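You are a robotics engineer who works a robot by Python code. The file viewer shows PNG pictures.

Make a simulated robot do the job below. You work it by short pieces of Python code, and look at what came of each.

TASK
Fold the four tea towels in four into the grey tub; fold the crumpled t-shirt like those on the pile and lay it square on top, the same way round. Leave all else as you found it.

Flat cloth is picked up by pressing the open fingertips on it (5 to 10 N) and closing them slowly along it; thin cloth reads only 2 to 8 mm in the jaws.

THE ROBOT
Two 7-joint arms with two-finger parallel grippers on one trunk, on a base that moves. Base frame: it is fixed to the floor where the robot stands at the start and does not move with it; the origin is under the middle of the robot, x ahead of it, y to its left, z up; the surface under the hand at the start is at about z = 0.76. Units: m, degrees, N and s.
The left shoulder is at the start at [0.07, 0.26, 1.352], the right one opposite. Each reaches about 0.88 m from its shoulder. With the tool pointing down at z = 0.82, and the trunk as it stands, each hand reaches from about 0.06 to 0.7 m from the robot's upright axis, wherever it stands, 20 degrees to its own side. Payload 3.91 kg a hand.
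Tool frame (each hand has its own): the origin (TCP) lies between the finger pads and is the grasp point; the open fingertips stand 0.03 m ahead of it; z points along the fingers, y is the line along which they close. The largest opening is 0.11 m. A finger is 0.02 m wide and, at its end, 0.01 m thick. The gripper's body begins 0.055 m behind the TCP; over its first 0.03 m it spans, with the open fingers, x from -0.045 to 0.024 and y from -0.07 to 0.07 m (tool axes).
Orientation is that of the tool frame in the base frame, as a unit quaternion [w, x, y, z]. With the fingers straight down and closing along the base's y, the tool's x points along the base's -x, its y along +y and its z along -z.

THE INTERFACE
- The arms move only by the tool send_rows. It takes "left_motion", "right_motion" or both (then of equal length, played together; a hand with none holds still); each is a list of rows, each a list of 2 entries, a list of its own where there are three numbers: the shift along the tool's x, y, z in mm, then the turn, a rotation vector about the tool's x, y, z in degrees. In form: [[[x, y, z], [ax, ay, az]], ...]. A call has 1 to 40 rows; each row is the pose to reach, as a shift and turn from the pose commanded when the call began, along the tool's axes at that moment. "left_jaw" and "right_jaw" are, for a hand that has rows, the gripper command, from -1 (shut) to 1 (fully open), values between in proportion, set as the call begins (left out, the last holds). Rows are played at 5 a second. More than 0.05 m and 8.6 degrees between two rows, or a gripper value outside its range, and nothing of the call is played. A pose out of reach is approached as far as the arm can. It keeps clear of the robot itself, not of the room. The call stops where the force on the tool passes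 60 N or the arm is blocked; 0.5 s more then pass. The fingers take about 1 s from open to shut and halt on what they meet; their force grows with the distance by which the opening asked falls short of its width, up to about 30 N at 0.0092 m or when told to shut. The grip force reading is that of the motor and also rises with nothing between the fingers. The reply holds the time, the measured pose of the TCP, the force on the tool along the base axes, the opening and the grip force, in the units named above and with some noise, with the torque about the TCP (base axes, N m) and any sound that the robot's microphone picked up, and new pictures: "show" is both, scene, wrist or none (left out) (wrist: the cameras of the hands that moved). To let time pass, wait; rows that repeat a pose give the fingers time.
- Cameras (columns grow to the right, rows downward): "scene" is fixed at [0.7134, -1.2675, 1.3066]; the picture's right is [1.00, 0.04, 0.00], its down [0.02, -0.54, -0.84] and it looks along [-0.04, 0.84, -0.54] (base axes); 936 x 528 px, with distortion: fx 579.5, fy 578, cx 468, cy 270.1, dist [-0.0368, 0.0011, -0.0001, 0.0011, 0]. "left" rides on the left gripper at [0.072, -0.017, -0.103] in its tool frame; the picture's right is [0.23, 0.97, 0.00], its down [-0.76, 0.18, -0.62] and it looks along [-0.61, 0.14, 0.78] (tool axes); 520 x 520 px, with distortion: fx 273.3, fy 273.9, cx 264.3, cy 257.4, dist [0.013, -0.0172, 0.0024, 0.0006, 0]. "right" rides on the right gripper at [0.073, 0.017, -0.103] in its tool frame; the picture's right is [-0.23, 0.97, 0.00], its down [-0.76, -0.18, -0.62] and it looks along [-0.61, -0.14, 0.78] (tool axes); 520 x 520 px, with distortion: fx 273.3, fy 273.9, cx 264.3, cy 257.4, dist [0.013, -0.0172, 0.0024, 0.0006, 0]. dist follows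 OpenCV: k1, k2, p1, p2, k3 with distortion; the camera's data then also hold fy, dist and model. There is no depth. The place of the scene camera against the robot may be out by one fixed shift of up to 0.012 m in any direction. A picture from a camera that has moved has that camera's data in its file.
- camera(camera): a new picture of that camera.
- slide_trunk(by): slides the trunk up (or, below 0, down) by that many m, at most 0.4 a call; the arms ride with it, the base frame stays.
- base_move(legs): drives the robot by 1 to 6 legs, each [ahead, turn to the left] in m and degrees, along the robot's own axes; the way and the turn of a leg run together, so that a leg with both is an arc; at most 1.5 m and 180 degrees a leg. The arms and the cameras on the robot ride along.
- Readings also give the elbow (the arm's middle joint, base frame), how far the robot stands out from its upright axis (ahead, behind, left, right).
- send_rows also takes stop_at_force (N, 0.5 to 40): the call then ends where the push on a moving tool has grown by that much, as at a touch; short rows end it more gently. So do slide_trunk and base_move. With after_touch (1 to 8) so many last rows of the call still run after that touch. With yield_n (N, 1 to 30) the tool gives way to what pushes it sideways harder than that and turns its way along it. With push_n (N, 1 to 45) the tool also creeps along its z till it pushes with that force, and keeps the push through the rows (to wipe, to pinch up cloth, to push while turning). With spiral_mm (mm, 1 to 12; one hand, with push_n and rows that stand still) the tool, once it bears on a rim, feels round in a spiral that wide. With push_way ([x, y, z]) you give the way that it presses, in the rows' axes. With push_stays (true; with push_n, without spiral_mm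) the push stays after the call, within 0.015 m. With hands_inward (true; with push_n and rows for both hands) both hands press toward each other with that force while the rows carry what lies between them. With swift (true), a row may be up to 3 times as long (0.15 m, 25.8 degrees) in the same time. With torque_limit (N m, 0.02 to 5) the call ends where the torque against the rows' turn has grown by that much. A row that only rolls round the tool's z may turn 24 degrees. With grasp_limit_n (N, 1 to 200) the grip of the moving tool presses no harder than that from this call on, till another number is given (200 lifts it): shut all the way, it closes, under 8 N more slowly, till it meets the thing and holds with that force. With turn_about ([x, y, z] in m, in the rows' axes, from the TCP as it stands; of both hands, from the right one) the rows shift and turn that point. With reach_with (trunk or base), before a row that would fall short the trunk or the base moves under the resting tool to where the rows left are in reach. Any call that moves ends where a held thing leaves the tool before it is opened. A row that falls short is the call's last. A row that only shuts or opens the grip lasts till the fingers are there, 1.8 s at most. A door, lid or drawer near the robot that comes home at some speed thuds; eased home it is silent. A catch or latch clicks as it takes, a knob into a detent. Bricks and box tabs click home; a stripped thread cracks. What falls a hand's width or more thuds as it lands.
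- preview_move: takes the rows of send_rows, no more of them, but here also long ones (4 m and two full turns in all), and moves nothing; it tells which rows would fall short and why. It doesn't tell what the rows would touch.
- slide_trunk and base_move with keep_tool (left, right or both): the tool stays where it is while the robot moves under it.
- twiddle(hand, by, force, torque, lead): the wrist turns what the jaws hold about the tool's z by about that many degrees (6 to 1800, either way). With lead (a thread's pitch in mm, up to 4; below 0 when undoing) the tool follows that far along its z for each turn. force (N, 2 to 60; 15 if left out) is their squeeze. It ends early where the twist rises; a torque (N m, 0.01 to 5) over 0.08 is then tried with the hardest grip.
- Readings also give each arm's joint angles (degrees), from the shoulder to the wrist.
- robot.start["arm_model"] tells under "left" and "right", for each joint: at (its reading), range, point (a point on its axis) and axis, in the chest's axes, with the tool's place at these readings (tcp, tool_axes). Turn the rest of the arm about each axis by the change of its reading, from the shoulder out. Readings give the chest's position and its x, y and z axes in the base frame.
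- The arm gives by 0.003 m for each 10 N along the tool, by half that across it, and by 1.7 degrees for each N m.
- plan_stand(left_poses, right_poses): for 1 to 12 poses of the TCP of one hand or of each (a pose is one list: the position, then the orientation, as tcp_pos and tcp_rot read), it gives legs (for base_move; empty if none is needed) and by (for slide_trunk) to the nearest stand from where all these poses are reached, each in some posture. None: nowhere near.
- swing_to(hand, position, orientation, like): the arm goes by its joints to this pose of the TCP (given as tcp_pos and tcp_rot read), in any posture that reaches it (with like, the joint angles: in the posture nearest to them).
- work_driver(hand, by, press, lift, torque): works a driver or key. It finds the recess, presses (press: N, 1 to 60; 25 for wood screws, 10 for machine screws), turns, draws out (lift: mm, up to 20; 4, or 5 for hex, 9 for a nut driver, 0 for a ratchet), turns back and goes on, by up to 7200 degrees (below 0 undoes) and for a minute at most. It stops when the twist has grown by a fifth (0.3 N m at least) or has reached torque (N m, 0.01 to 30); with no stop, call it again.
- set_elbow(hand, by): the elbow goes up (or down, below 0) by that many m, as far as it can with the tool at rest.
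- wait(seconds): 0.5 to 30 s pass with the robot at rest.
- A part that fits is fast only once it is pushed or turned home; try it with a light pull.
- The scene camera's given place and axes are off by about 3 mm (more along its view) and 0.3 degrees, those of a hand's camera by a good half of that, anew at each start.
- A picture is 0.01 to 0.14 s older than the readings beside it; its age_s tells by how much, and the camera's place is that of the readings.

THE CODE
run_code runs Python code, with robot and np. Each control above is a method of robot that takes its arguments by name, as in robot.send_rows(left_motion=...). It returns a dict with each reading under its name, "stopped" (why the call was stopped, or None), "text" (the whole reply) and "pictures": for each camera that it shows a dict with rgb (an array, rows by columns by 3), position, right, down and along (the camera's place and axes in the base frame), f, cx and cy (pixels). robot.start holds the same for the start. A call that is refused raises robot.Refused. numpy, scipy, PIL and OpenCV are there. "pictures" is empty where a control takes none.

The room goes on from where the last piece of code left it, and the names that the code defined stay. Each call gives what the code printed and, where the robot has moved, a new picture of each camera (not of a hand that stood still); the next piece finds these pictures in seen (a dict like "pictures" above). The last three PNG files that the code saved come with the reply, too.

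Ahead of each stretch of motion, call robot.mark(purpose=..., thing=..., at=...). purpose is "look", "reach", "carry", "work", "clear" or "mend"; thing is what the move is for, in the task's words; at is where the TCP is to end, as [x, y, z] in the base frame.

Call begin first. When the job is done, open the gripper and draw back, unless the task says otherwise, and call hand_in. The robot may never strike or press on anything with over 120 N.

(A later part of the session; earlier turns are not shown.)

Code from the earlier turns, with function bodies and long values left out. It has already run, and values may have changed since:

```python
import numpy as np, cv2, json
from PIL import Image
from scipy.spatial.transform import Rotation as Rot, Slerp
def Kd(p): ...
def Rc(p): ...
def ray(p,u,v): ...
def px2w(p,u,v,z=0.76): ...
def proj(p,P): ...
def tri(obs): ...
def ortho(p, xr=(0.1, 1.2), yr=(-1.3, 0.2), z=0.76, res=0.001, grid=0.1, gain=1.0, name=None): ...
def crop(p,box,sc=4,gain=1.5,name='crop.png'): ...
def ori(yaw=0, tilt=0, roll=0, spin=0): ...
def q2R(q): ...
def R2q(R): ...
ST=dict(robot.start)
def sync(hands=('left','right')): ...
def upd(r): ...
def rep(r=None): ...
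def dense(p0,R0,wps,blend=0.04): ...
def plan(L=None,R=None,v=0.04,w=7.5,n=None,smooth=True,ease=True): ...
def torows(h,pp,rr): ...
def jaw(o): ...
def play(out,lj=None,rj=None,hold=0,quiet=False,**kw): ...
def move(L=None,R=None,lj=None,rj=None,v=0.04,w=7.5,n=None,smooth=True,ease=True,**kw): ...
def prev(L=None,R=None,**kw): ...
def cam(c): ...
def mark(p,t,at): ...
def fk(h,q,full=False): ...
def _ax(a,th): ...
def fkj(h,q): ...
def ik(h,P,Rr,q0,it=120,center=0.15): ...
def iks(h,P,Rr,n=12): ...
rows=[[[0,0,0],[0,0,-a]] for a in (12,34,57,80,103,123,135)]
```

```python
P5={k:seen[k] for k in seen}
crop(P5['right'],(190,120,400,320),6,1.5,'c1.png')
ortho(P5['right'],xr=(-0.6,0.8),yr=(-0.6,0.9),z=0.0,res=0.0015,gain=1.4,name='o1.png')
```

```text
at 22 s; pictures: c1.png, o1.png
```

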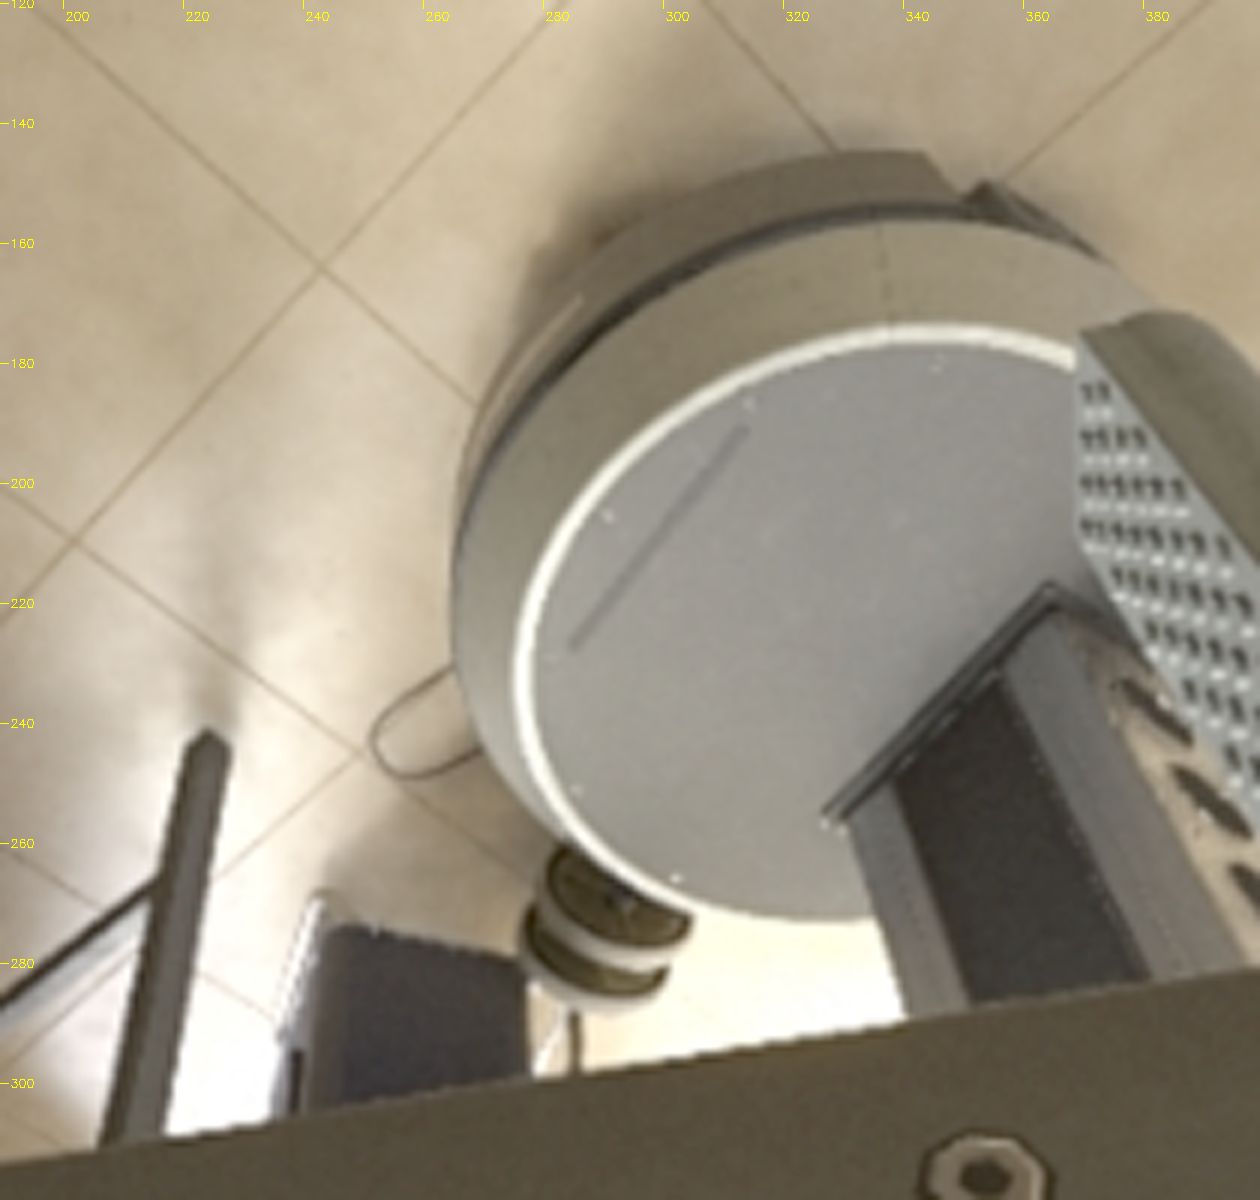

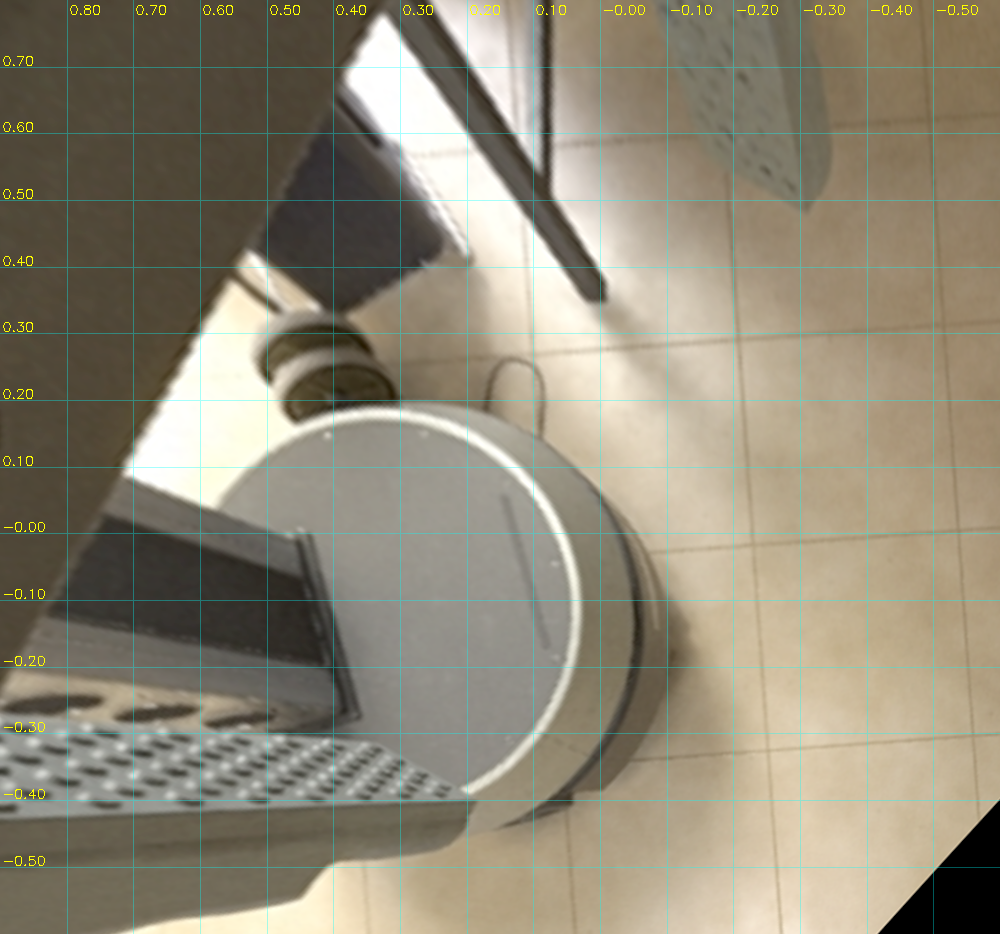

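```python
mark('mend','way round the cable on the floor',[-0.04,-0.26,1.086])
r=upd(robot.base_move(legs=[[0,45],[-0.2,0]])); sync(); rep()
```

```text
t 28.2 stopped stopped in leg 1: the robot was blocked (the scanner: something stands in the base's way); the commanded pose is now the measured one base [-0.1768, 0.163, -42.4] chest z 1.4201
  left [ 0.3509 -0.1193  1.1207] z [ 0.42 -0.39 -0.82] F [0.2, -0.6, 0.9] open 0.11 g 0.1 q [24.8, 3.8, -22.7, 112.1, -1.9, -101.3, 24.9] el [0.194, 0.19, 1.089]
  right [ 0.0069 -0.4136  1.0866] z [ 0. -0. -1.] F [0.0, 0.1, 0.2] open 0.11 g 0.0 q [102.0, 35.0, -126.5, 100.2, -59.2, 4.5, 18.4] el [-0.197, -0.441, 1.47]
at 28 s; pictures: scene, right, left
```

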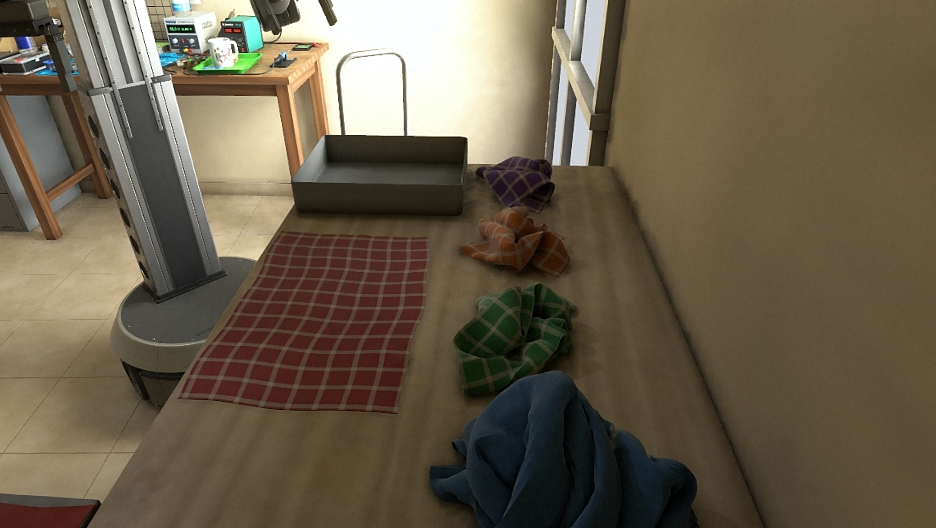

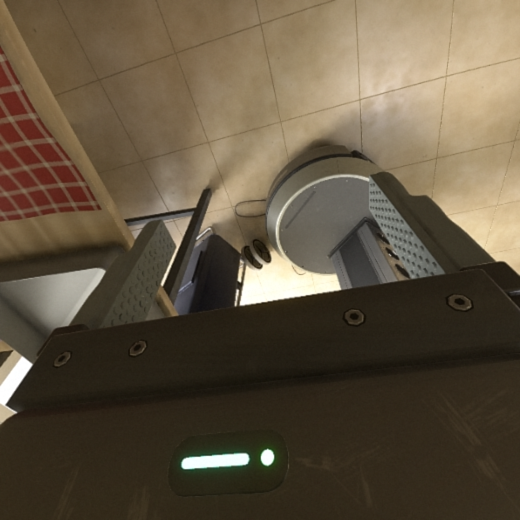

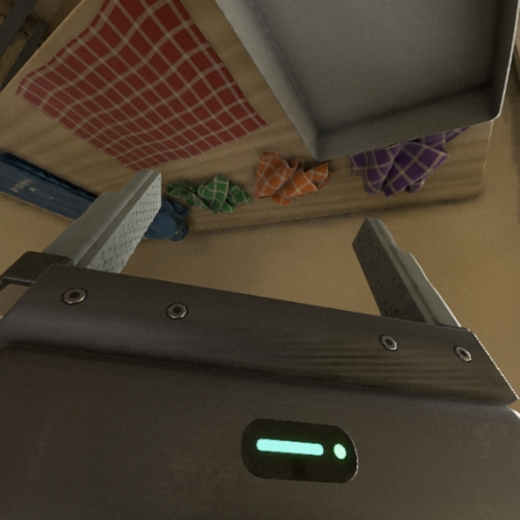

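```python
P6={k:seen[k] for k in seen}
crop(P6['right'],(180,130,390,320),6,1.5,'c1.png')
ortho(P6['right'],xr=(-0.6,0.8),yr=(-0.6,0.9),z=0.0,res=0.0015,gain=1.4,name='o1.png')
```

```text
at 28 s; pictures: c1.png, o1.png
```

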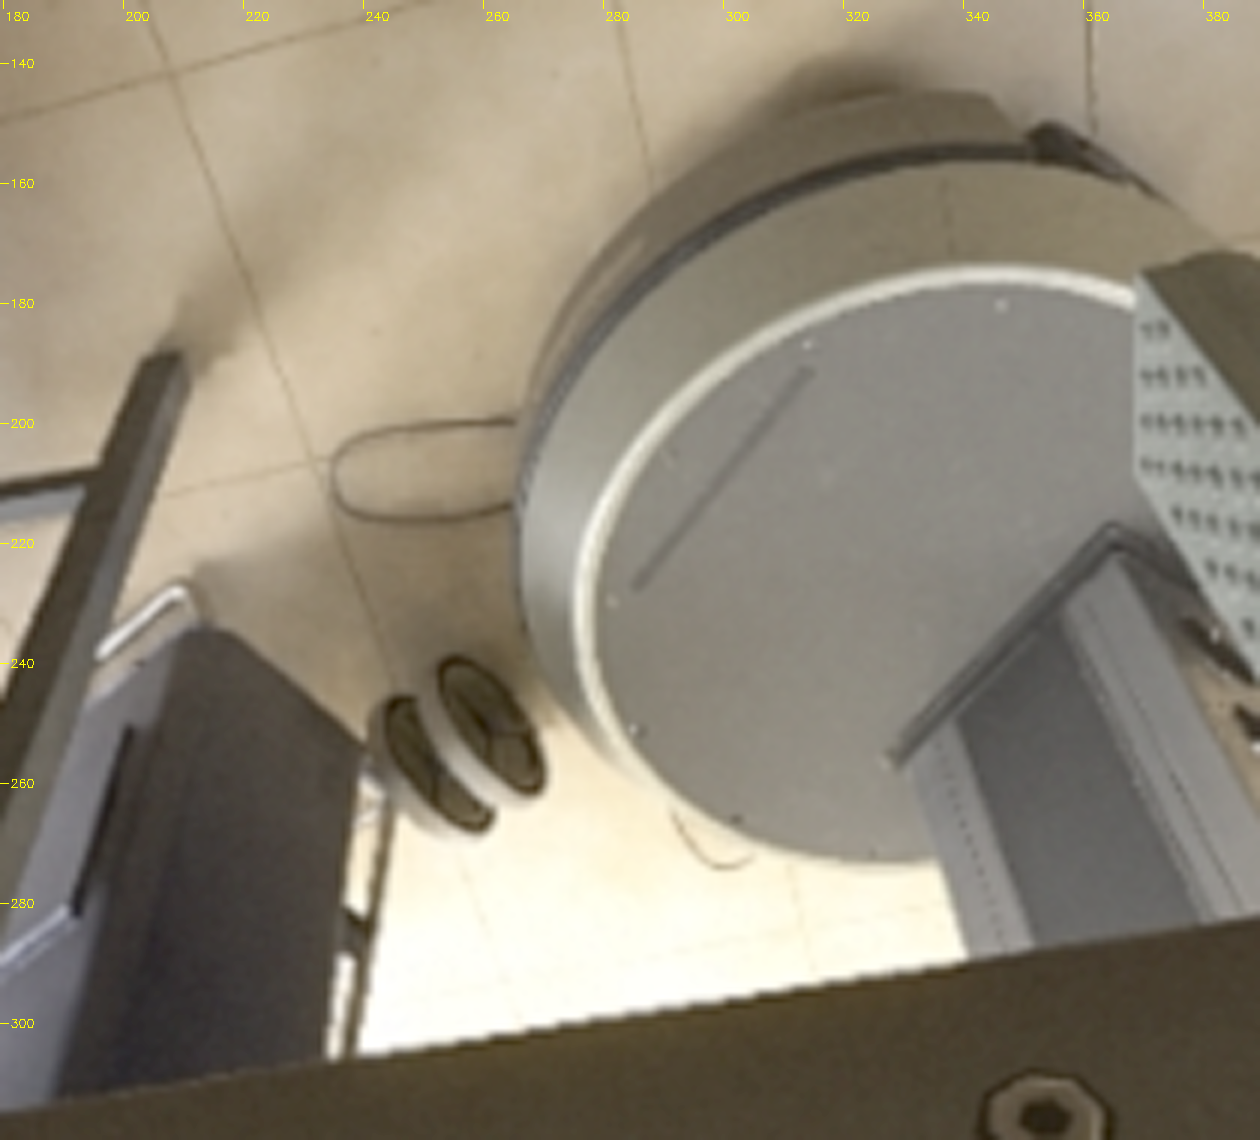

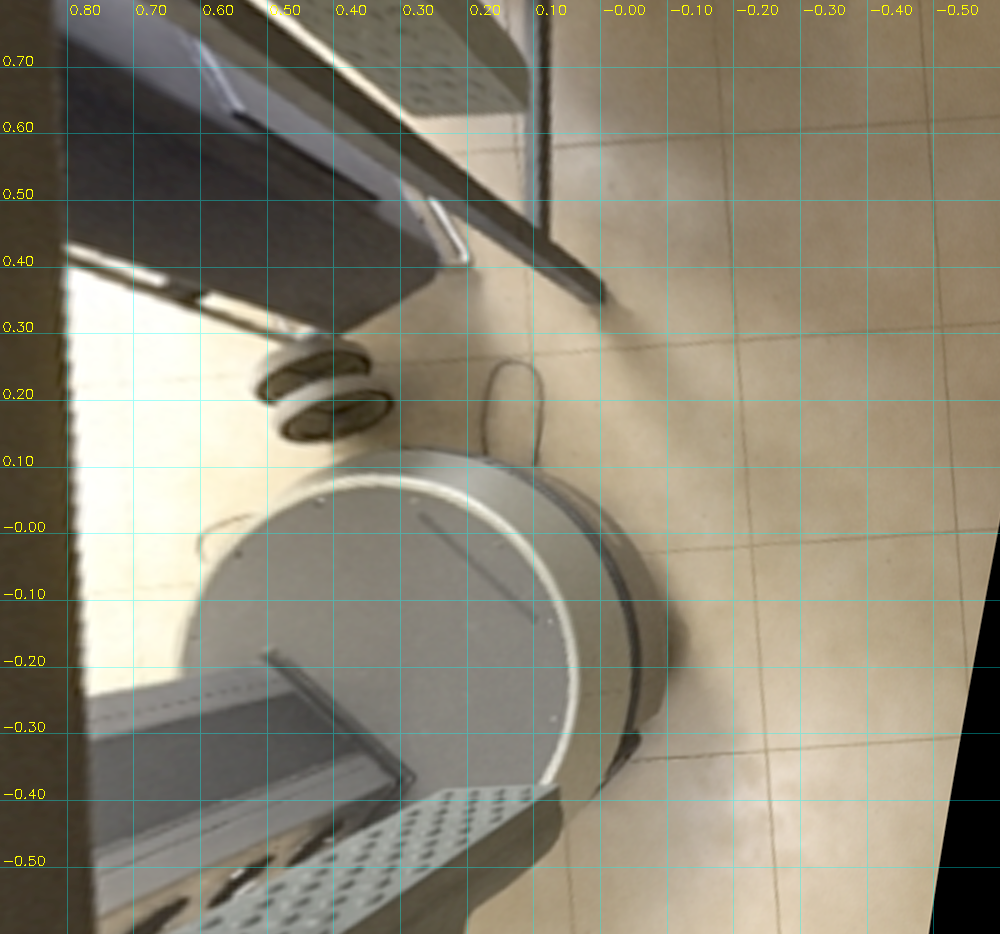

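```python
r=upd(robot.base_move(legs=[[-0.25,0]])); sync(); rep()
```

```text
t 29.9 stopped None base [-0.3651, 0.3289, -42.4] chest z 1.4201
  left [0.1622 0.0526 1.123 ] z [ 0.43 -0.39 -0.82] F [-0.1, -0.4, 0.9] open 0.11 g 0.2 q [24.8, 3.8, -22.7, 112.2, -1.9, -101.3, 24.9] el [0.008, 0.36, 1.089]
  right [-0.1817 -0.2418  1.0887] z [ 0.01 -0.   -1.  ] F [-0.3, 0.5, 0.3] open 0.11 g 0.1 q [102.0, 35.1, -126.5, 100.3, -59.2, 4.4, 18.4] el [-0.383, -0.272, 1.47]
at 30 s; pictures: scene, right, left
```

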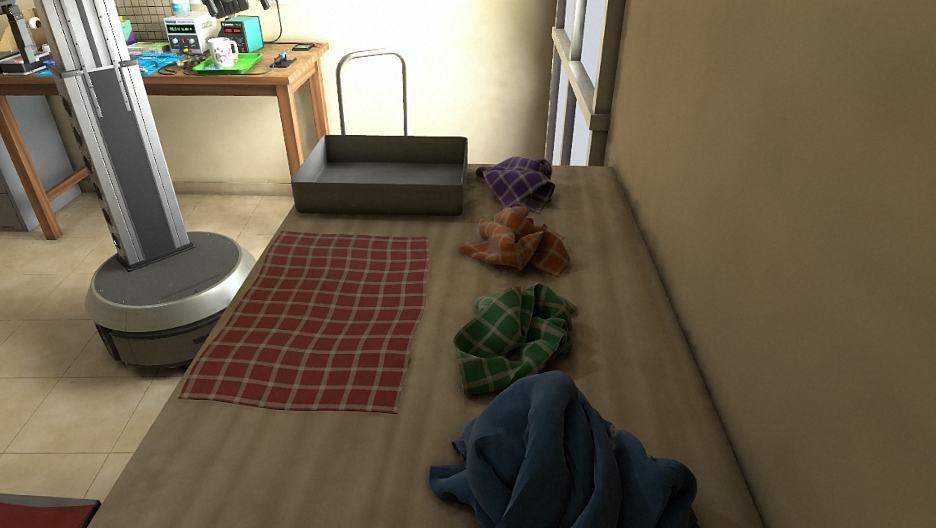

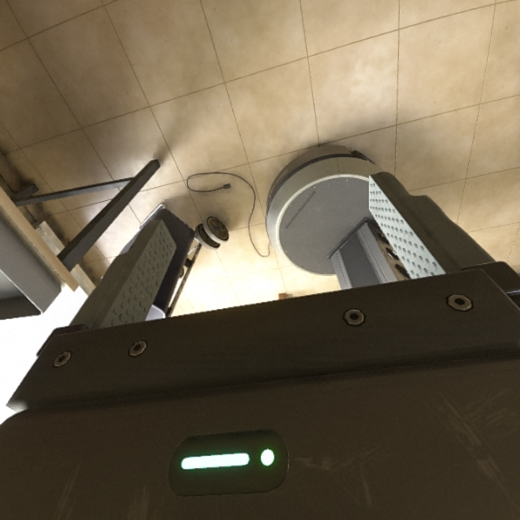

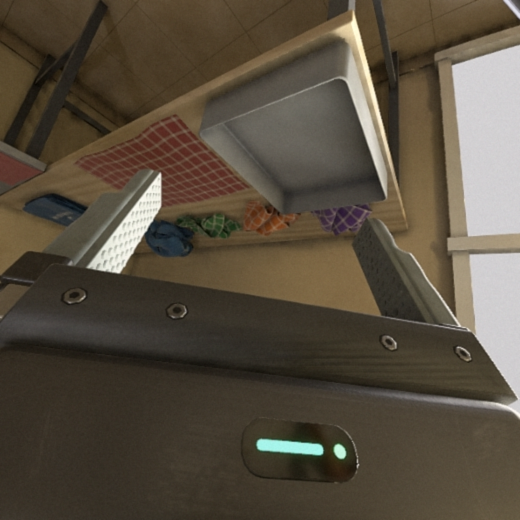

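```python
P7={k:seen[k] for k in seen}
ortho(P7['right'],xr=(-0.6,0.8),yr=(-0.6,0.9),z=0.0,res=0.002,gain=1.4,name='o1.png')
def r2w(p,R=None):
    x,y,h=ST['robot x, y, heading'];Rz=Rot.from_euler('z',h,degrees=True)
    return (Rz.apply(p)+[x,y,0], Rz*R) if R is not None else Rz.apply(p)+[x,y,0]
q,e,m,el=ik('right',np.array([0.57,-0.25,1.10-1.42]),ori(0,32),[25,4,-22,110,0,-100,0]); print(q.round(0),e,m)
P,R_=r2w([0.57,-0.25,1.10],ori(0,32))
mark('reach','red tea towel',[0.58,-0.74,0.79])
r=upd(robot.swing_to(hand='right',position=P.tolist(),orientation=R2q(R_),like=q.round(1).tolist())); sync(); rep()
r=upd(robot.base_move(legs=[[0.03,-43],[0.53,0],[0.31,63]])); sync(); rep()
```

```text
[  20.    8.  -14.  114.   23. -102.   -7.] 1.9397228899737128e-16 13.485612069920052
t 33.5 stopped None base [-0.3651, 0.3289, -42.4] chest z 1.42
  left [0.1655 0.0498 1.1207] z [ 0.42 -0.39 -0.82] F [0.4, -0.7, 0.9] open 0.11 g 0.0 q [24.8, 3.7, -22.6, 112.1, -2.0, -101.3, 24.9] el [0.008, 0.359, 1.089]
  right [-0.1128 -0.2403  1.0996] z [ 0.4  -0.35 -0.85] F [0.0, 0.0, -0.1] open 0.11 g 0.0 q [19.8, 6.6, -12.0, 114.2, 20.8, -101.3, -7.4] el [-0.397, -0.043, 1.076]
t 41.8 stopped None base [-0.1361, -0.4665, -22.2] chest z 1.42
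  left [ 0.4576 -0.5469  1.1204] z [ 0.53 -0.22 -0.82] F [0.5, -0.5, 1.0] open 0.11 g 0.1 q [24.8, 3.8, -22.7, 112.2, -2.0, -101.4, 25.0] el [0.204, -0.31, 1.089]
  right [ 0.2962 -0.9144  1.0996] z [ 0.49 -0.2  -0.85] F [0.2, 0.3, -0.1] open 0.11 g 0.1 q [20.0, 7.0, -12.5, 114.0, 20.6, -101.6, -6.4] el [-0.039, -0.829, 1.077]
at 42 s; pictures: scene, right, left, o1.png
```

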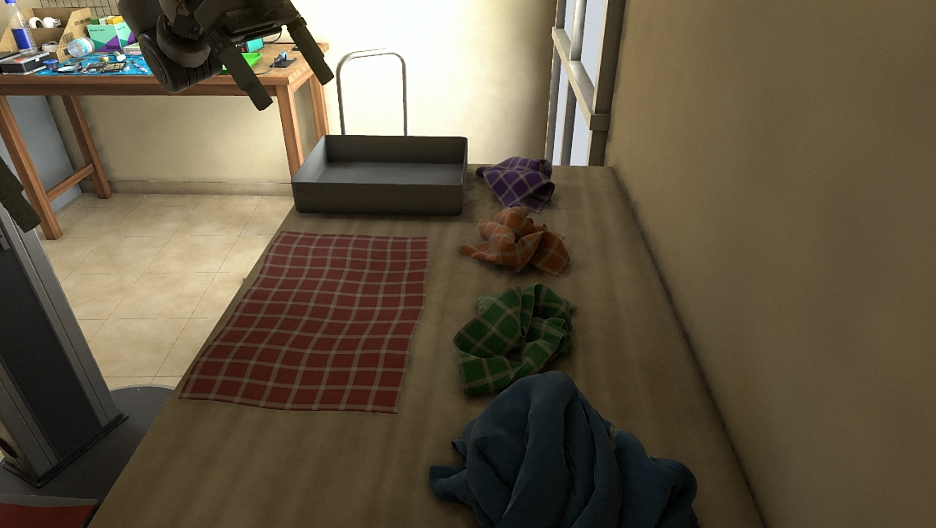

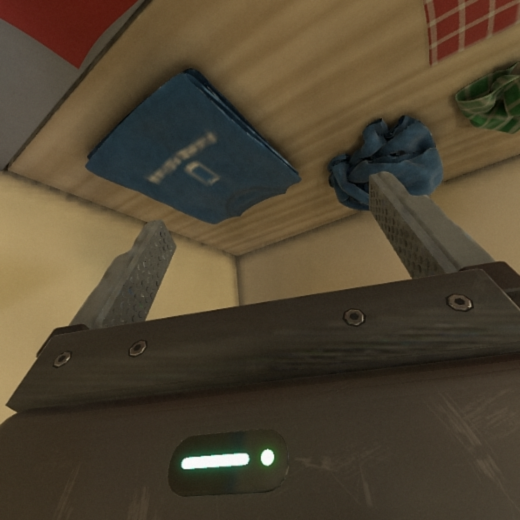

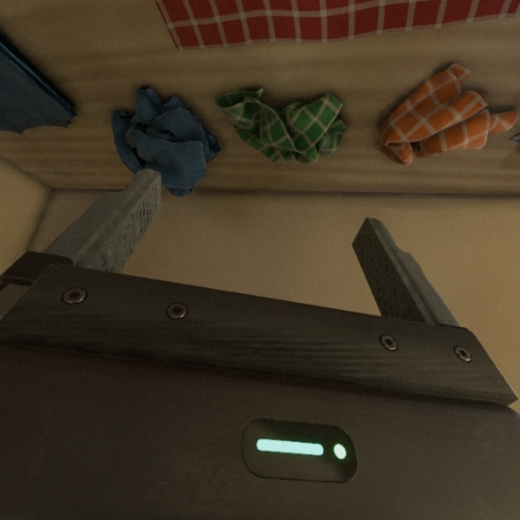

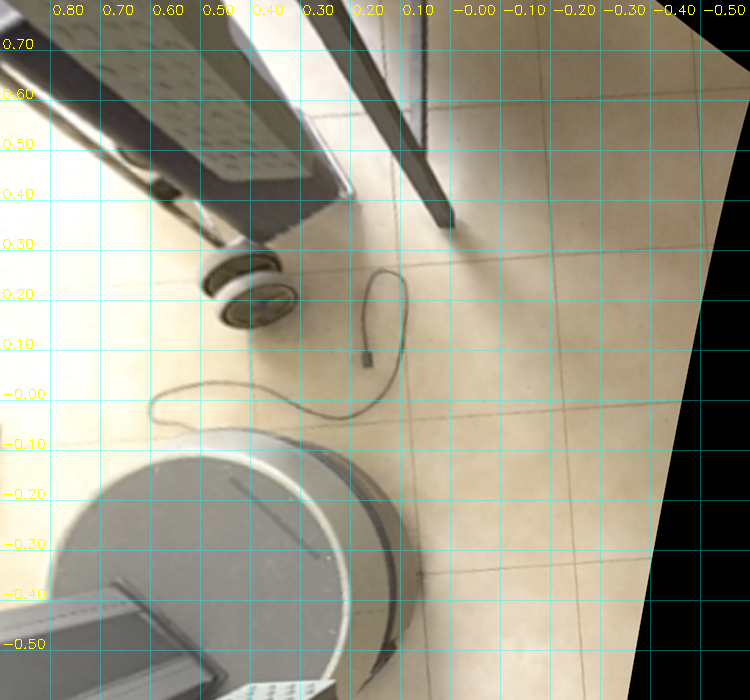

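```python
P8={k:seen[k] for k in seen}
ortho(P8['right'],xr=(0.25,1.05),yr=(-1.5,-0.7),z=0.80,res=0.0008,gain=1.7,name='o1.png')
crop(P8['right'],(70,50,320,240),5,1.8,'c1.png')
crop(P8['left'],(90,50,520,210),3,1.8,'c2.png')
```

```text
at 42 s; pictures: o1.png, c1.png, c2.png
```

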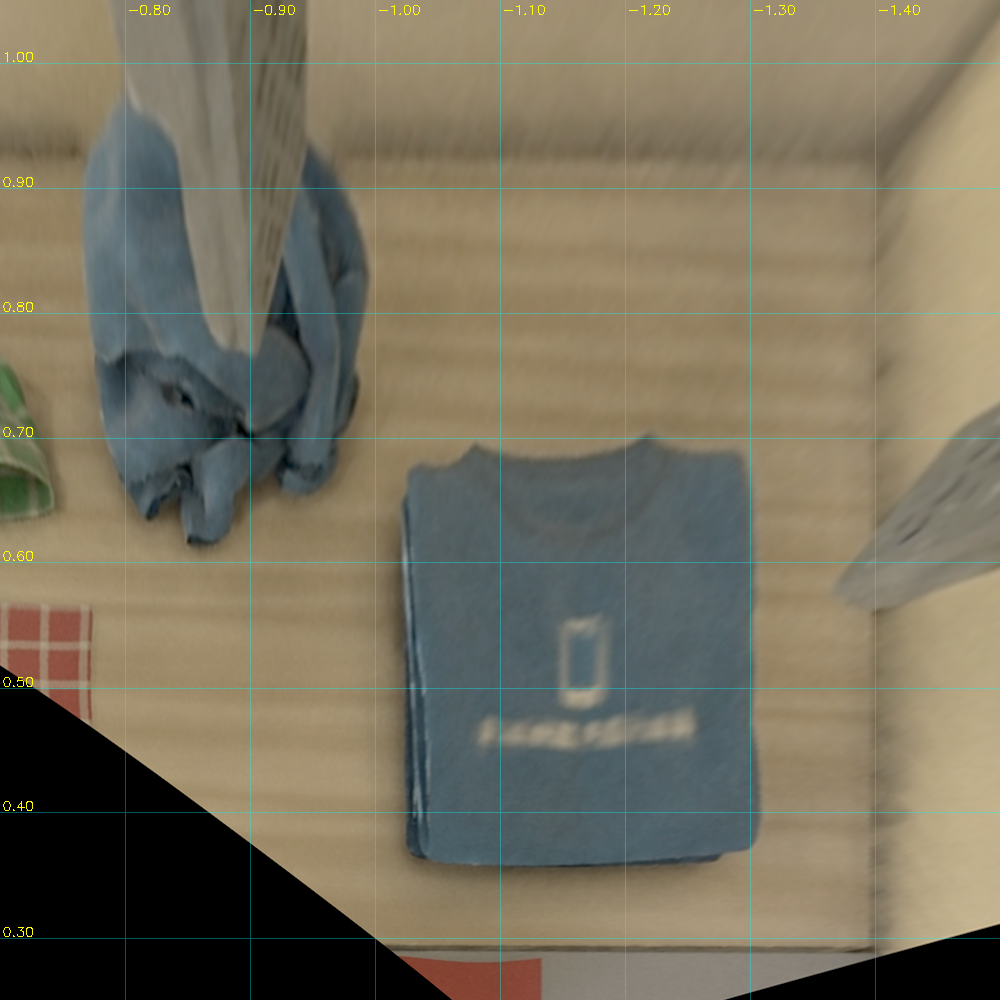

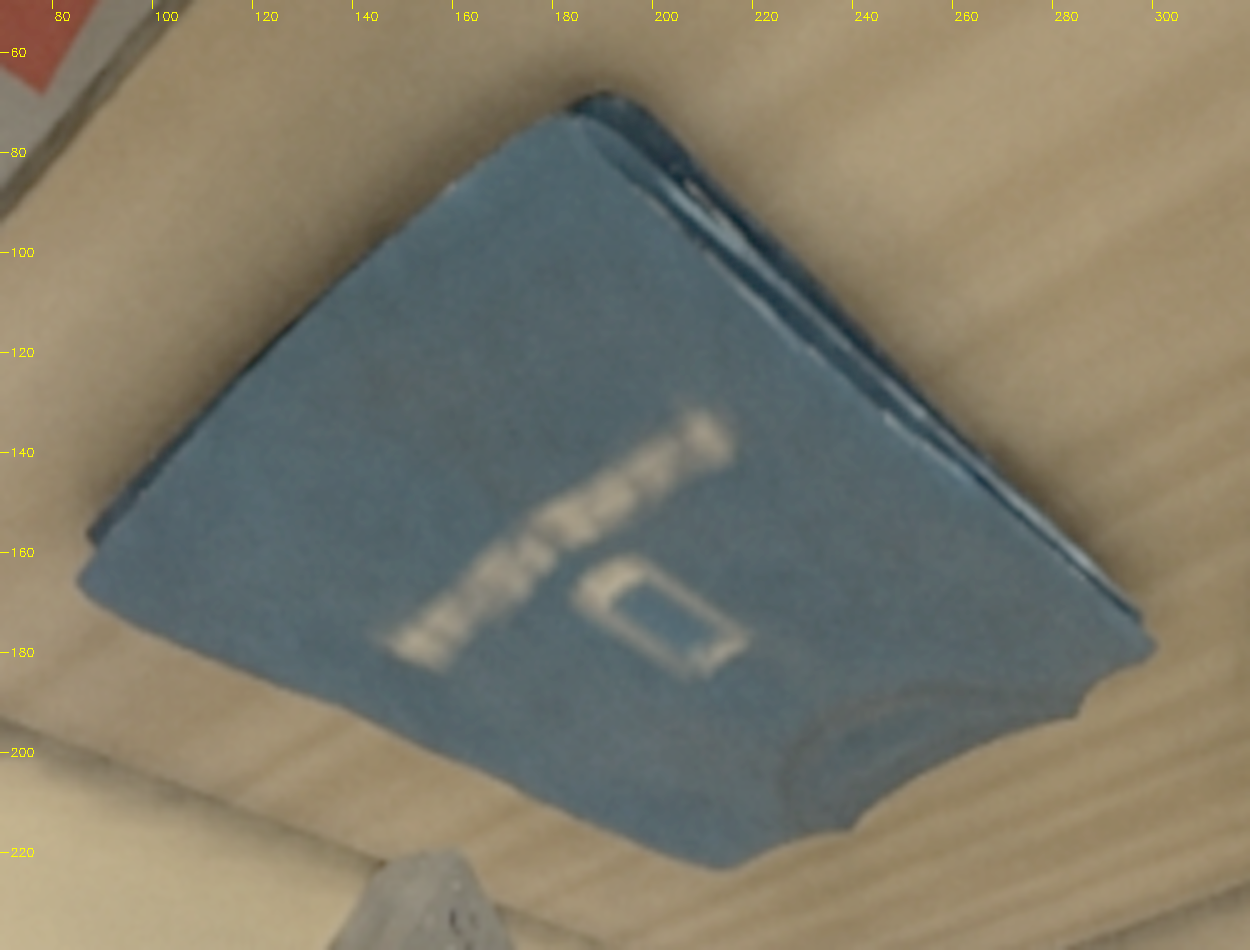

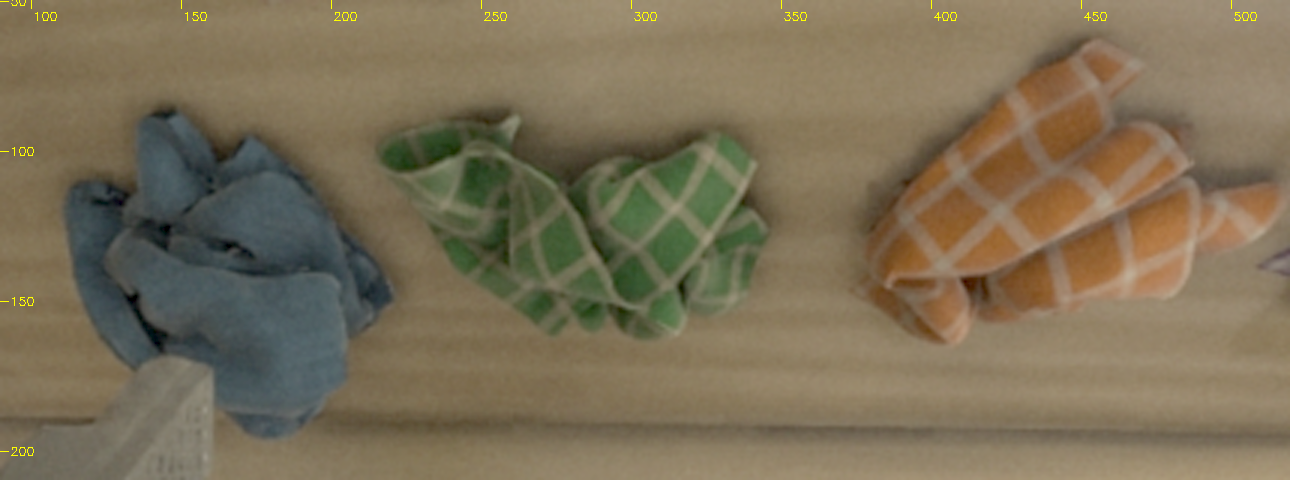

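```python
r=upd(robot.base_move(legs=[[0.16,22.2],[0.11,0]])); sync(); rep()
```

```text
t 44.9 stopped None base [0.1296, -0.4965, -0.1] chest z 1.42
  left [ 0.7064 -0.345   1.1223] z [ 0.58 -0.   -0.82] F [0.4, -0.4, 1.2] open 0.11 g 0.0 q [24.9, 3.7, -22.7, 112.1, -1.9, -101.4, 25.0] el [0.385, -0.222, 1.089]
  right [ 0.6973 -0.7459  1.1013] z [ 0.53  0.   -0.85] F [-0.3, 0.3, -0.4] open 0.11 g 0.1 q [20.1, 7.0, -12.6, 114.0, 20.5, -101.6, -6.4] el [0.358, -0.794, 1.077]
at 45 s; pictures: scene, right, left
```

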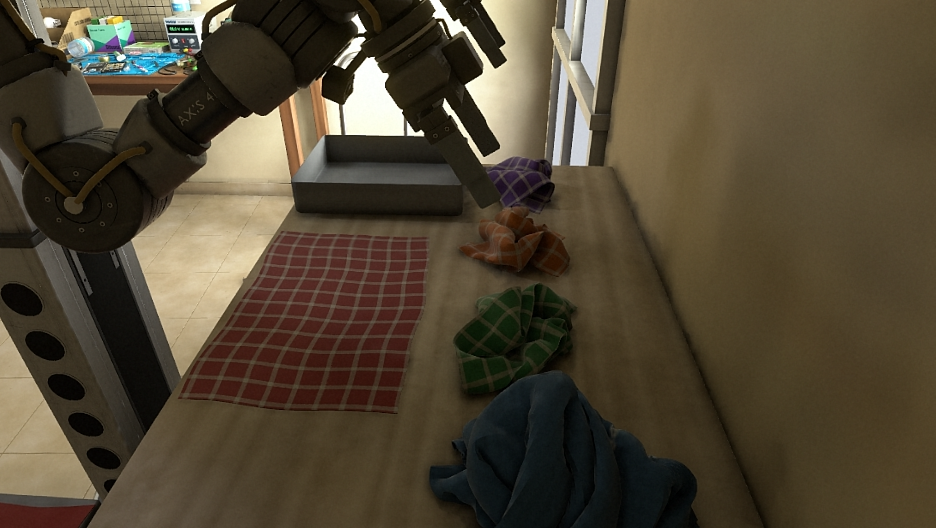

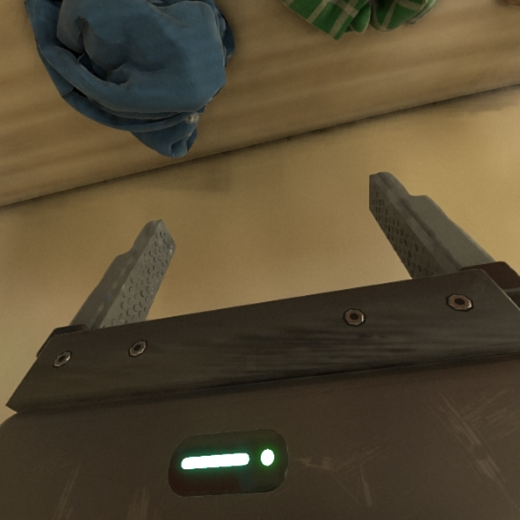

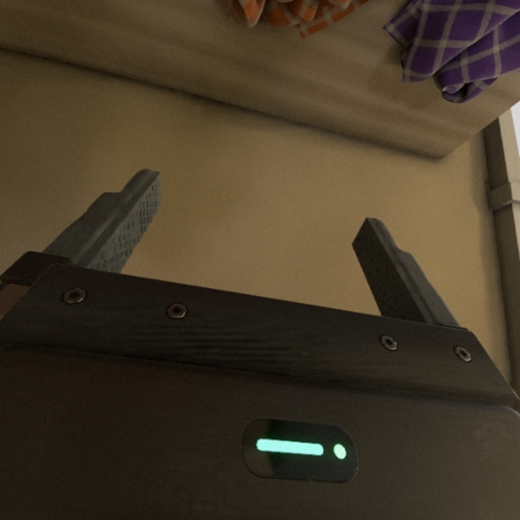

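```python
P9={k:seen[k] for k in seen}
D0=ori(0,0)
mark('reach','red tea towel',[0.585,-0.348,0.79])
L=[([0.62,-0.347,0.94],ori(0,10)),([0.585,-0.348,0.85],D0)];R=[([0.62,-0.74,0.94],ori(0,10)),([0.59,-0.738,0.85],D0)]
prev(L=L,R=R)
r=move(L=L,R=R,lj=0.036,rj=0.036)
def look(*cs):
    return {c:cam(c) for c in (cs or ('scene','left','right'))}
V=look()
a=ortho(V['left'],xr=(0.48,0.72),yr=(-0.47,-0.23),z=0.765,res=0.0004,grid=0.02,gain=1.5)
b=ortho(V['right'],xr=(0.48,0.72),yr=(-0.86,-0.62),z=0.765,res=0.0004,grid=0.02,gain=1.5)
Image.fromarray(np.hstack([a[:600,:600],b[:600,:600]])).save('o1.png')
```

```text
preview 9 rows: every row is in reach
t 47.7 stopped None base [0.1296, -0.4965, -0.1] chest z 1.42
  left [ 0.5865 -0.348   0.8488] z [-0.01 -0.   -1.  ] F [-0.1, 0.0, 0.3] open 0.0361 g 0.0 q [9.1, -2.8, -15.8, 83.7, -0.6, -93.6, 16.7] el [0.289, -0.262, 1.052]
  right [ 0.5913 -0.7377  0.8491] z [ 0.  0. -1.] F [-0.2, 0.1, 0.2] open 0.0359 g 0.0 q [7.5, -0.4, -1.8, 86.4, -2.5, -93.9, 4.4] el [0.281, -0.752, 1.049]
  >> ["left joints allow a turn about the tool's z of: [260.0, -160.0]", "right joints allow a turn about the tool's z of: [240.0, -240.0]", 'stops so far: 4']
at 48 s; pictures: scene, right, left, o1.png
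```

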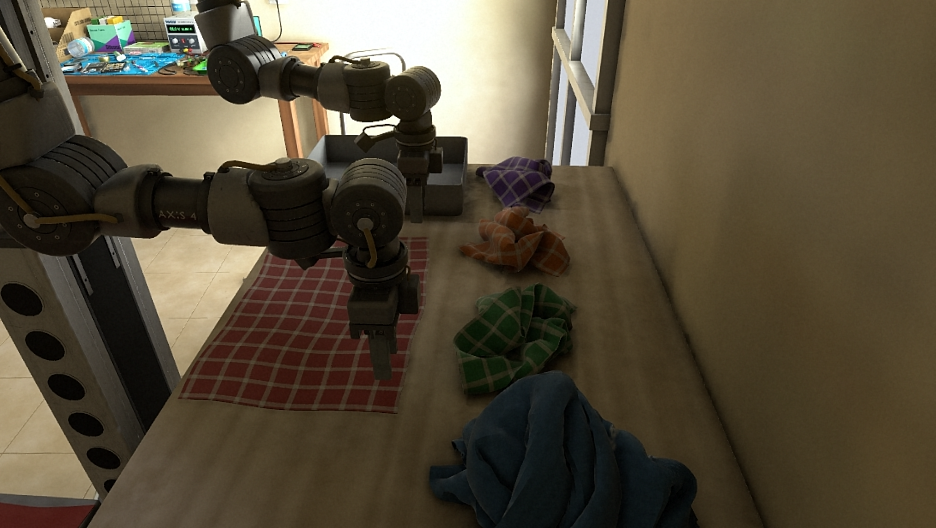

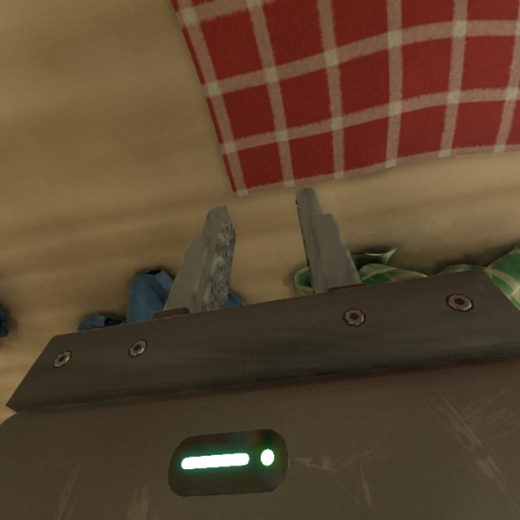

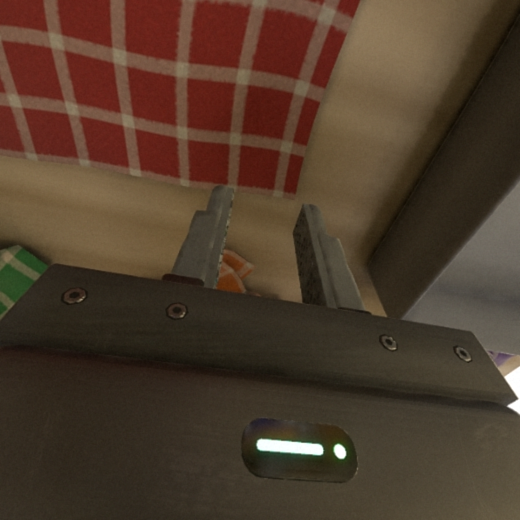

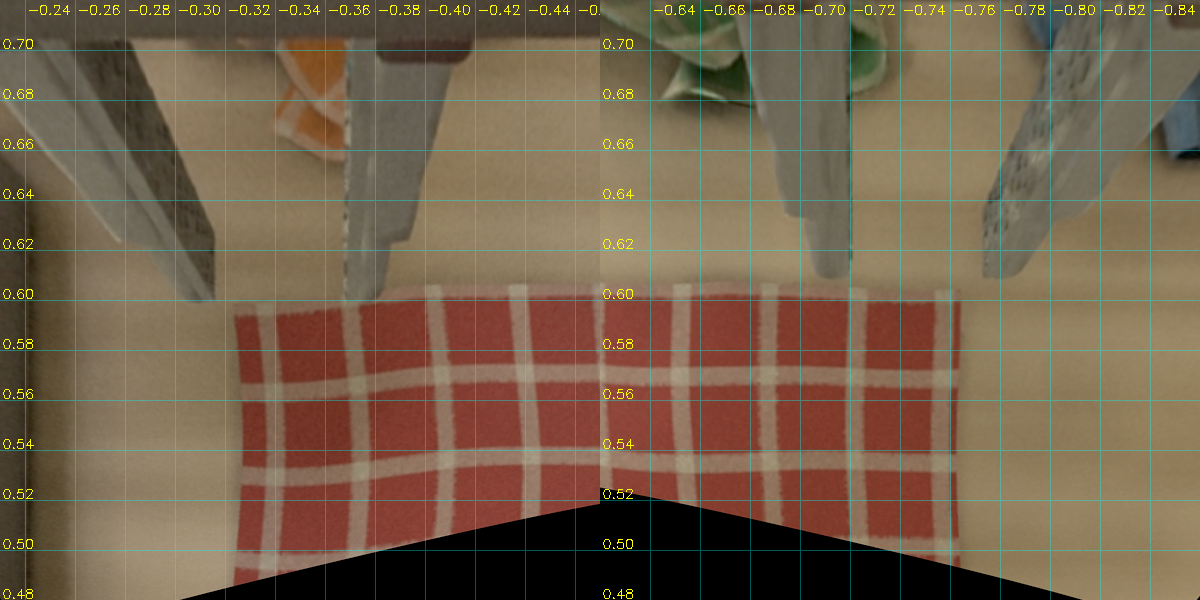

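```python
move(L=[([0.585,-0.351,0.806],D0)],R=[([0.590,-0.737,0.806],D0)],quiet=True)
r=move(L=[([0.585,-0.351,0.780],D0)],R=[([0.590,-0.737,0.780],D0)],n=6,ease=False,stop_at_force=3)
def still(hands,n,**kw):
    a={h+'_motion':[[[0,0,0],[0,0,0]]]*n for h in hands}
    r=upd(robot.send_rows(**a,**kw)); return r
r=still(('left','right'),4,push_n=7); rep(r); print(r['text'].split('\n')[-3:])
```

```text
>> ["left joints allow a turn about the tool's z of: [340.0, -80.0]", "right joints allow a turn about the tool's z of: [120.0, -330.0]", 'stops so far: 4']
t 50.1 stopped stopped in row 5 (right hand): the force on the tool changed by as much as was asked; the commanded pose now lies on the row's line, as far along as the tool got base [0.1296, -0.4965, -0.1] chest z 1.4199
  left [ 0.5866 -0.3507  0.7918] z [-0.01 -0.   -1.  ] F [0.3, -0.1, 0.8] open 0.0361 g 0.1 q [10.5, -3.2, -16.2, 71.3, -0.3, -82.5, 16.9] el [0.298, -0.265, 1.054]
  right [ 0.5917 -0.7372  0.7921] z [ 0.  0. -1.] F [0.3, 0.4, 1.4] open 0.0359 g 0.0 q [8.7, -0.1, -2.4, 74.3, -2.2, -83.0, 4.6] el [0.288, -0.753, 1.051]
  >> ["left joints allow a turn about the tool's z of: [340.0, -60.0]", "right joints allow a turn about the tool's z of: [100.0, -330.0]", 'stops so far: 4', "stopped in row 5 (right hand): the force on the tool changed by as much as was asked; the commanded pose now lies on the row's line, as far along as the tool got"]
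t 51.1 stopped None base [0.1296, -0.4965, -0.1] chest z 1.4201
  left [ 0.5861 -0.3508  0.7914] z [-0. -0. -1.] F [-0.8, 0.8, 8.1] open 0.0361 g 0.0 q [10.5, -3.2, -16.3, 71.0, -0.2, -82.2, 16.9] el [0.298, -0.265, 1.055]
  right [ 0.5915 -0.7372  0.7918] z [ 0.  0. -1.] F [-0.4, -0.2, 7.1] open 0.0359 g 0.1 q [8.8, -0.1, -2.5, 74.0, -2.1, -82.6, 4.7] el [0.289, -0.753, 1.051]
['chest position: [0.1285, -0.4952, 1.4201]', 'chest axes: [[1.0, 0.0018, 0.0012], [-0.0018, 1.0, -0.0001], [-0.0012, 0.0001, 1.0]]', 'stops so far: 4']
at 51 s; pictures: scene, right, left
```

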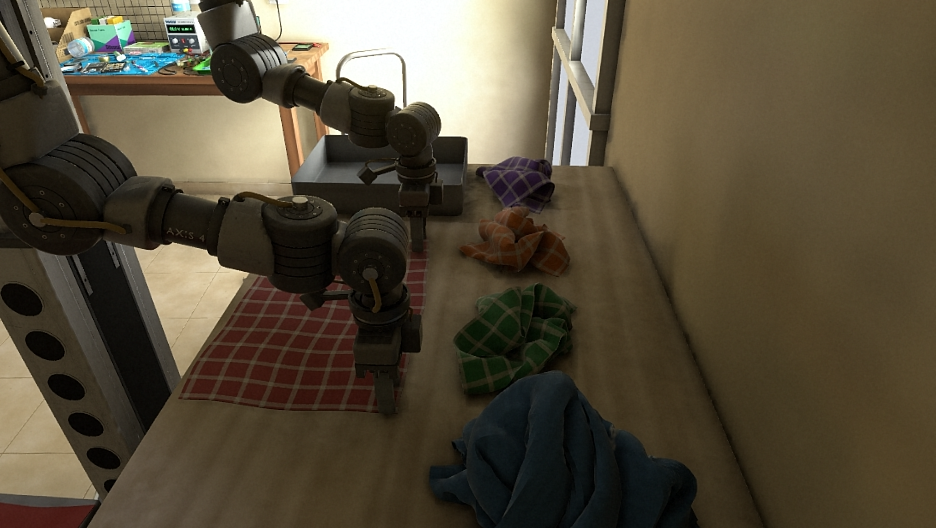

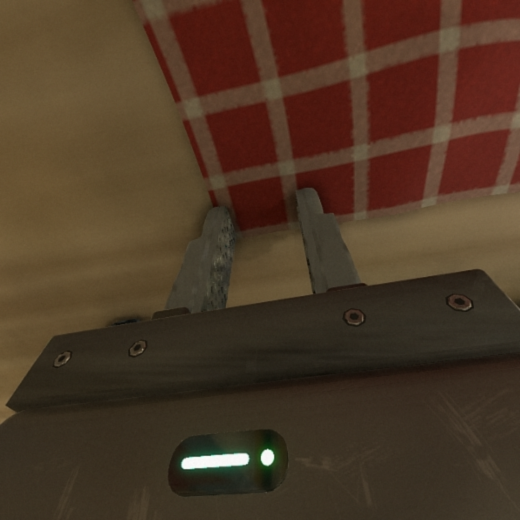

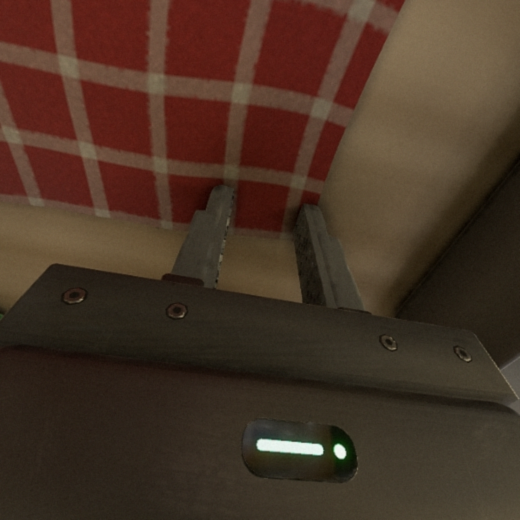

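```python
mark('work','red tea towel',[0.585,-0.365,0.792])
Lr=[[[0,-d,0],[0,0,0]] for d in (5,10,14,14,14,14,14)]
Rr=[[[0,d,0],[0,0,0]] for d in (5,10,14,14,14,14,14)]
r=upd(robot.send_rows(left_motion=Lr,right_motion=Rr,left_jaw=-1,right_jaw=-1,push_n=7,grasp_limit_n=7)); rep(r); print(r['text'].split('\n')[-3:])
```

```text
t 53.2 stopped None base [0.1296, -0.4965, -0.1] chest z 1.42
  left [ 0.5866 -0.3656  0.7916] z [-0.   -0.01 -1.  ] F [0.6, -0.4, 6.1] open 0.0086 g 0.9 q [11.0, -3.9, -17.9, 70.2, 0.5, -81.8, 17.6] el [0.3, -0.27, 1.056]
  right [ 0.5919 -0.7222  0.7918] z [ 0. -0. -1.] F [0.9, -0.6, 6.3] open 0.0118 g 1.1 q [9.0, -0.5, -4.8, 73.8, -0.9, -82.7, 6.0] el [0.29, -0.749, 1.051]
['chest position: [0.129, -0.4955, 1.42]', 'chest axes: [[1.0, 0.0018, 0.0008], [-0.0018, 1.0, 0.0001], [-0.0008, -0.0001, 1.0]]', 'stops so far: 4']
at 53 s; pictures: scene, right, left
```

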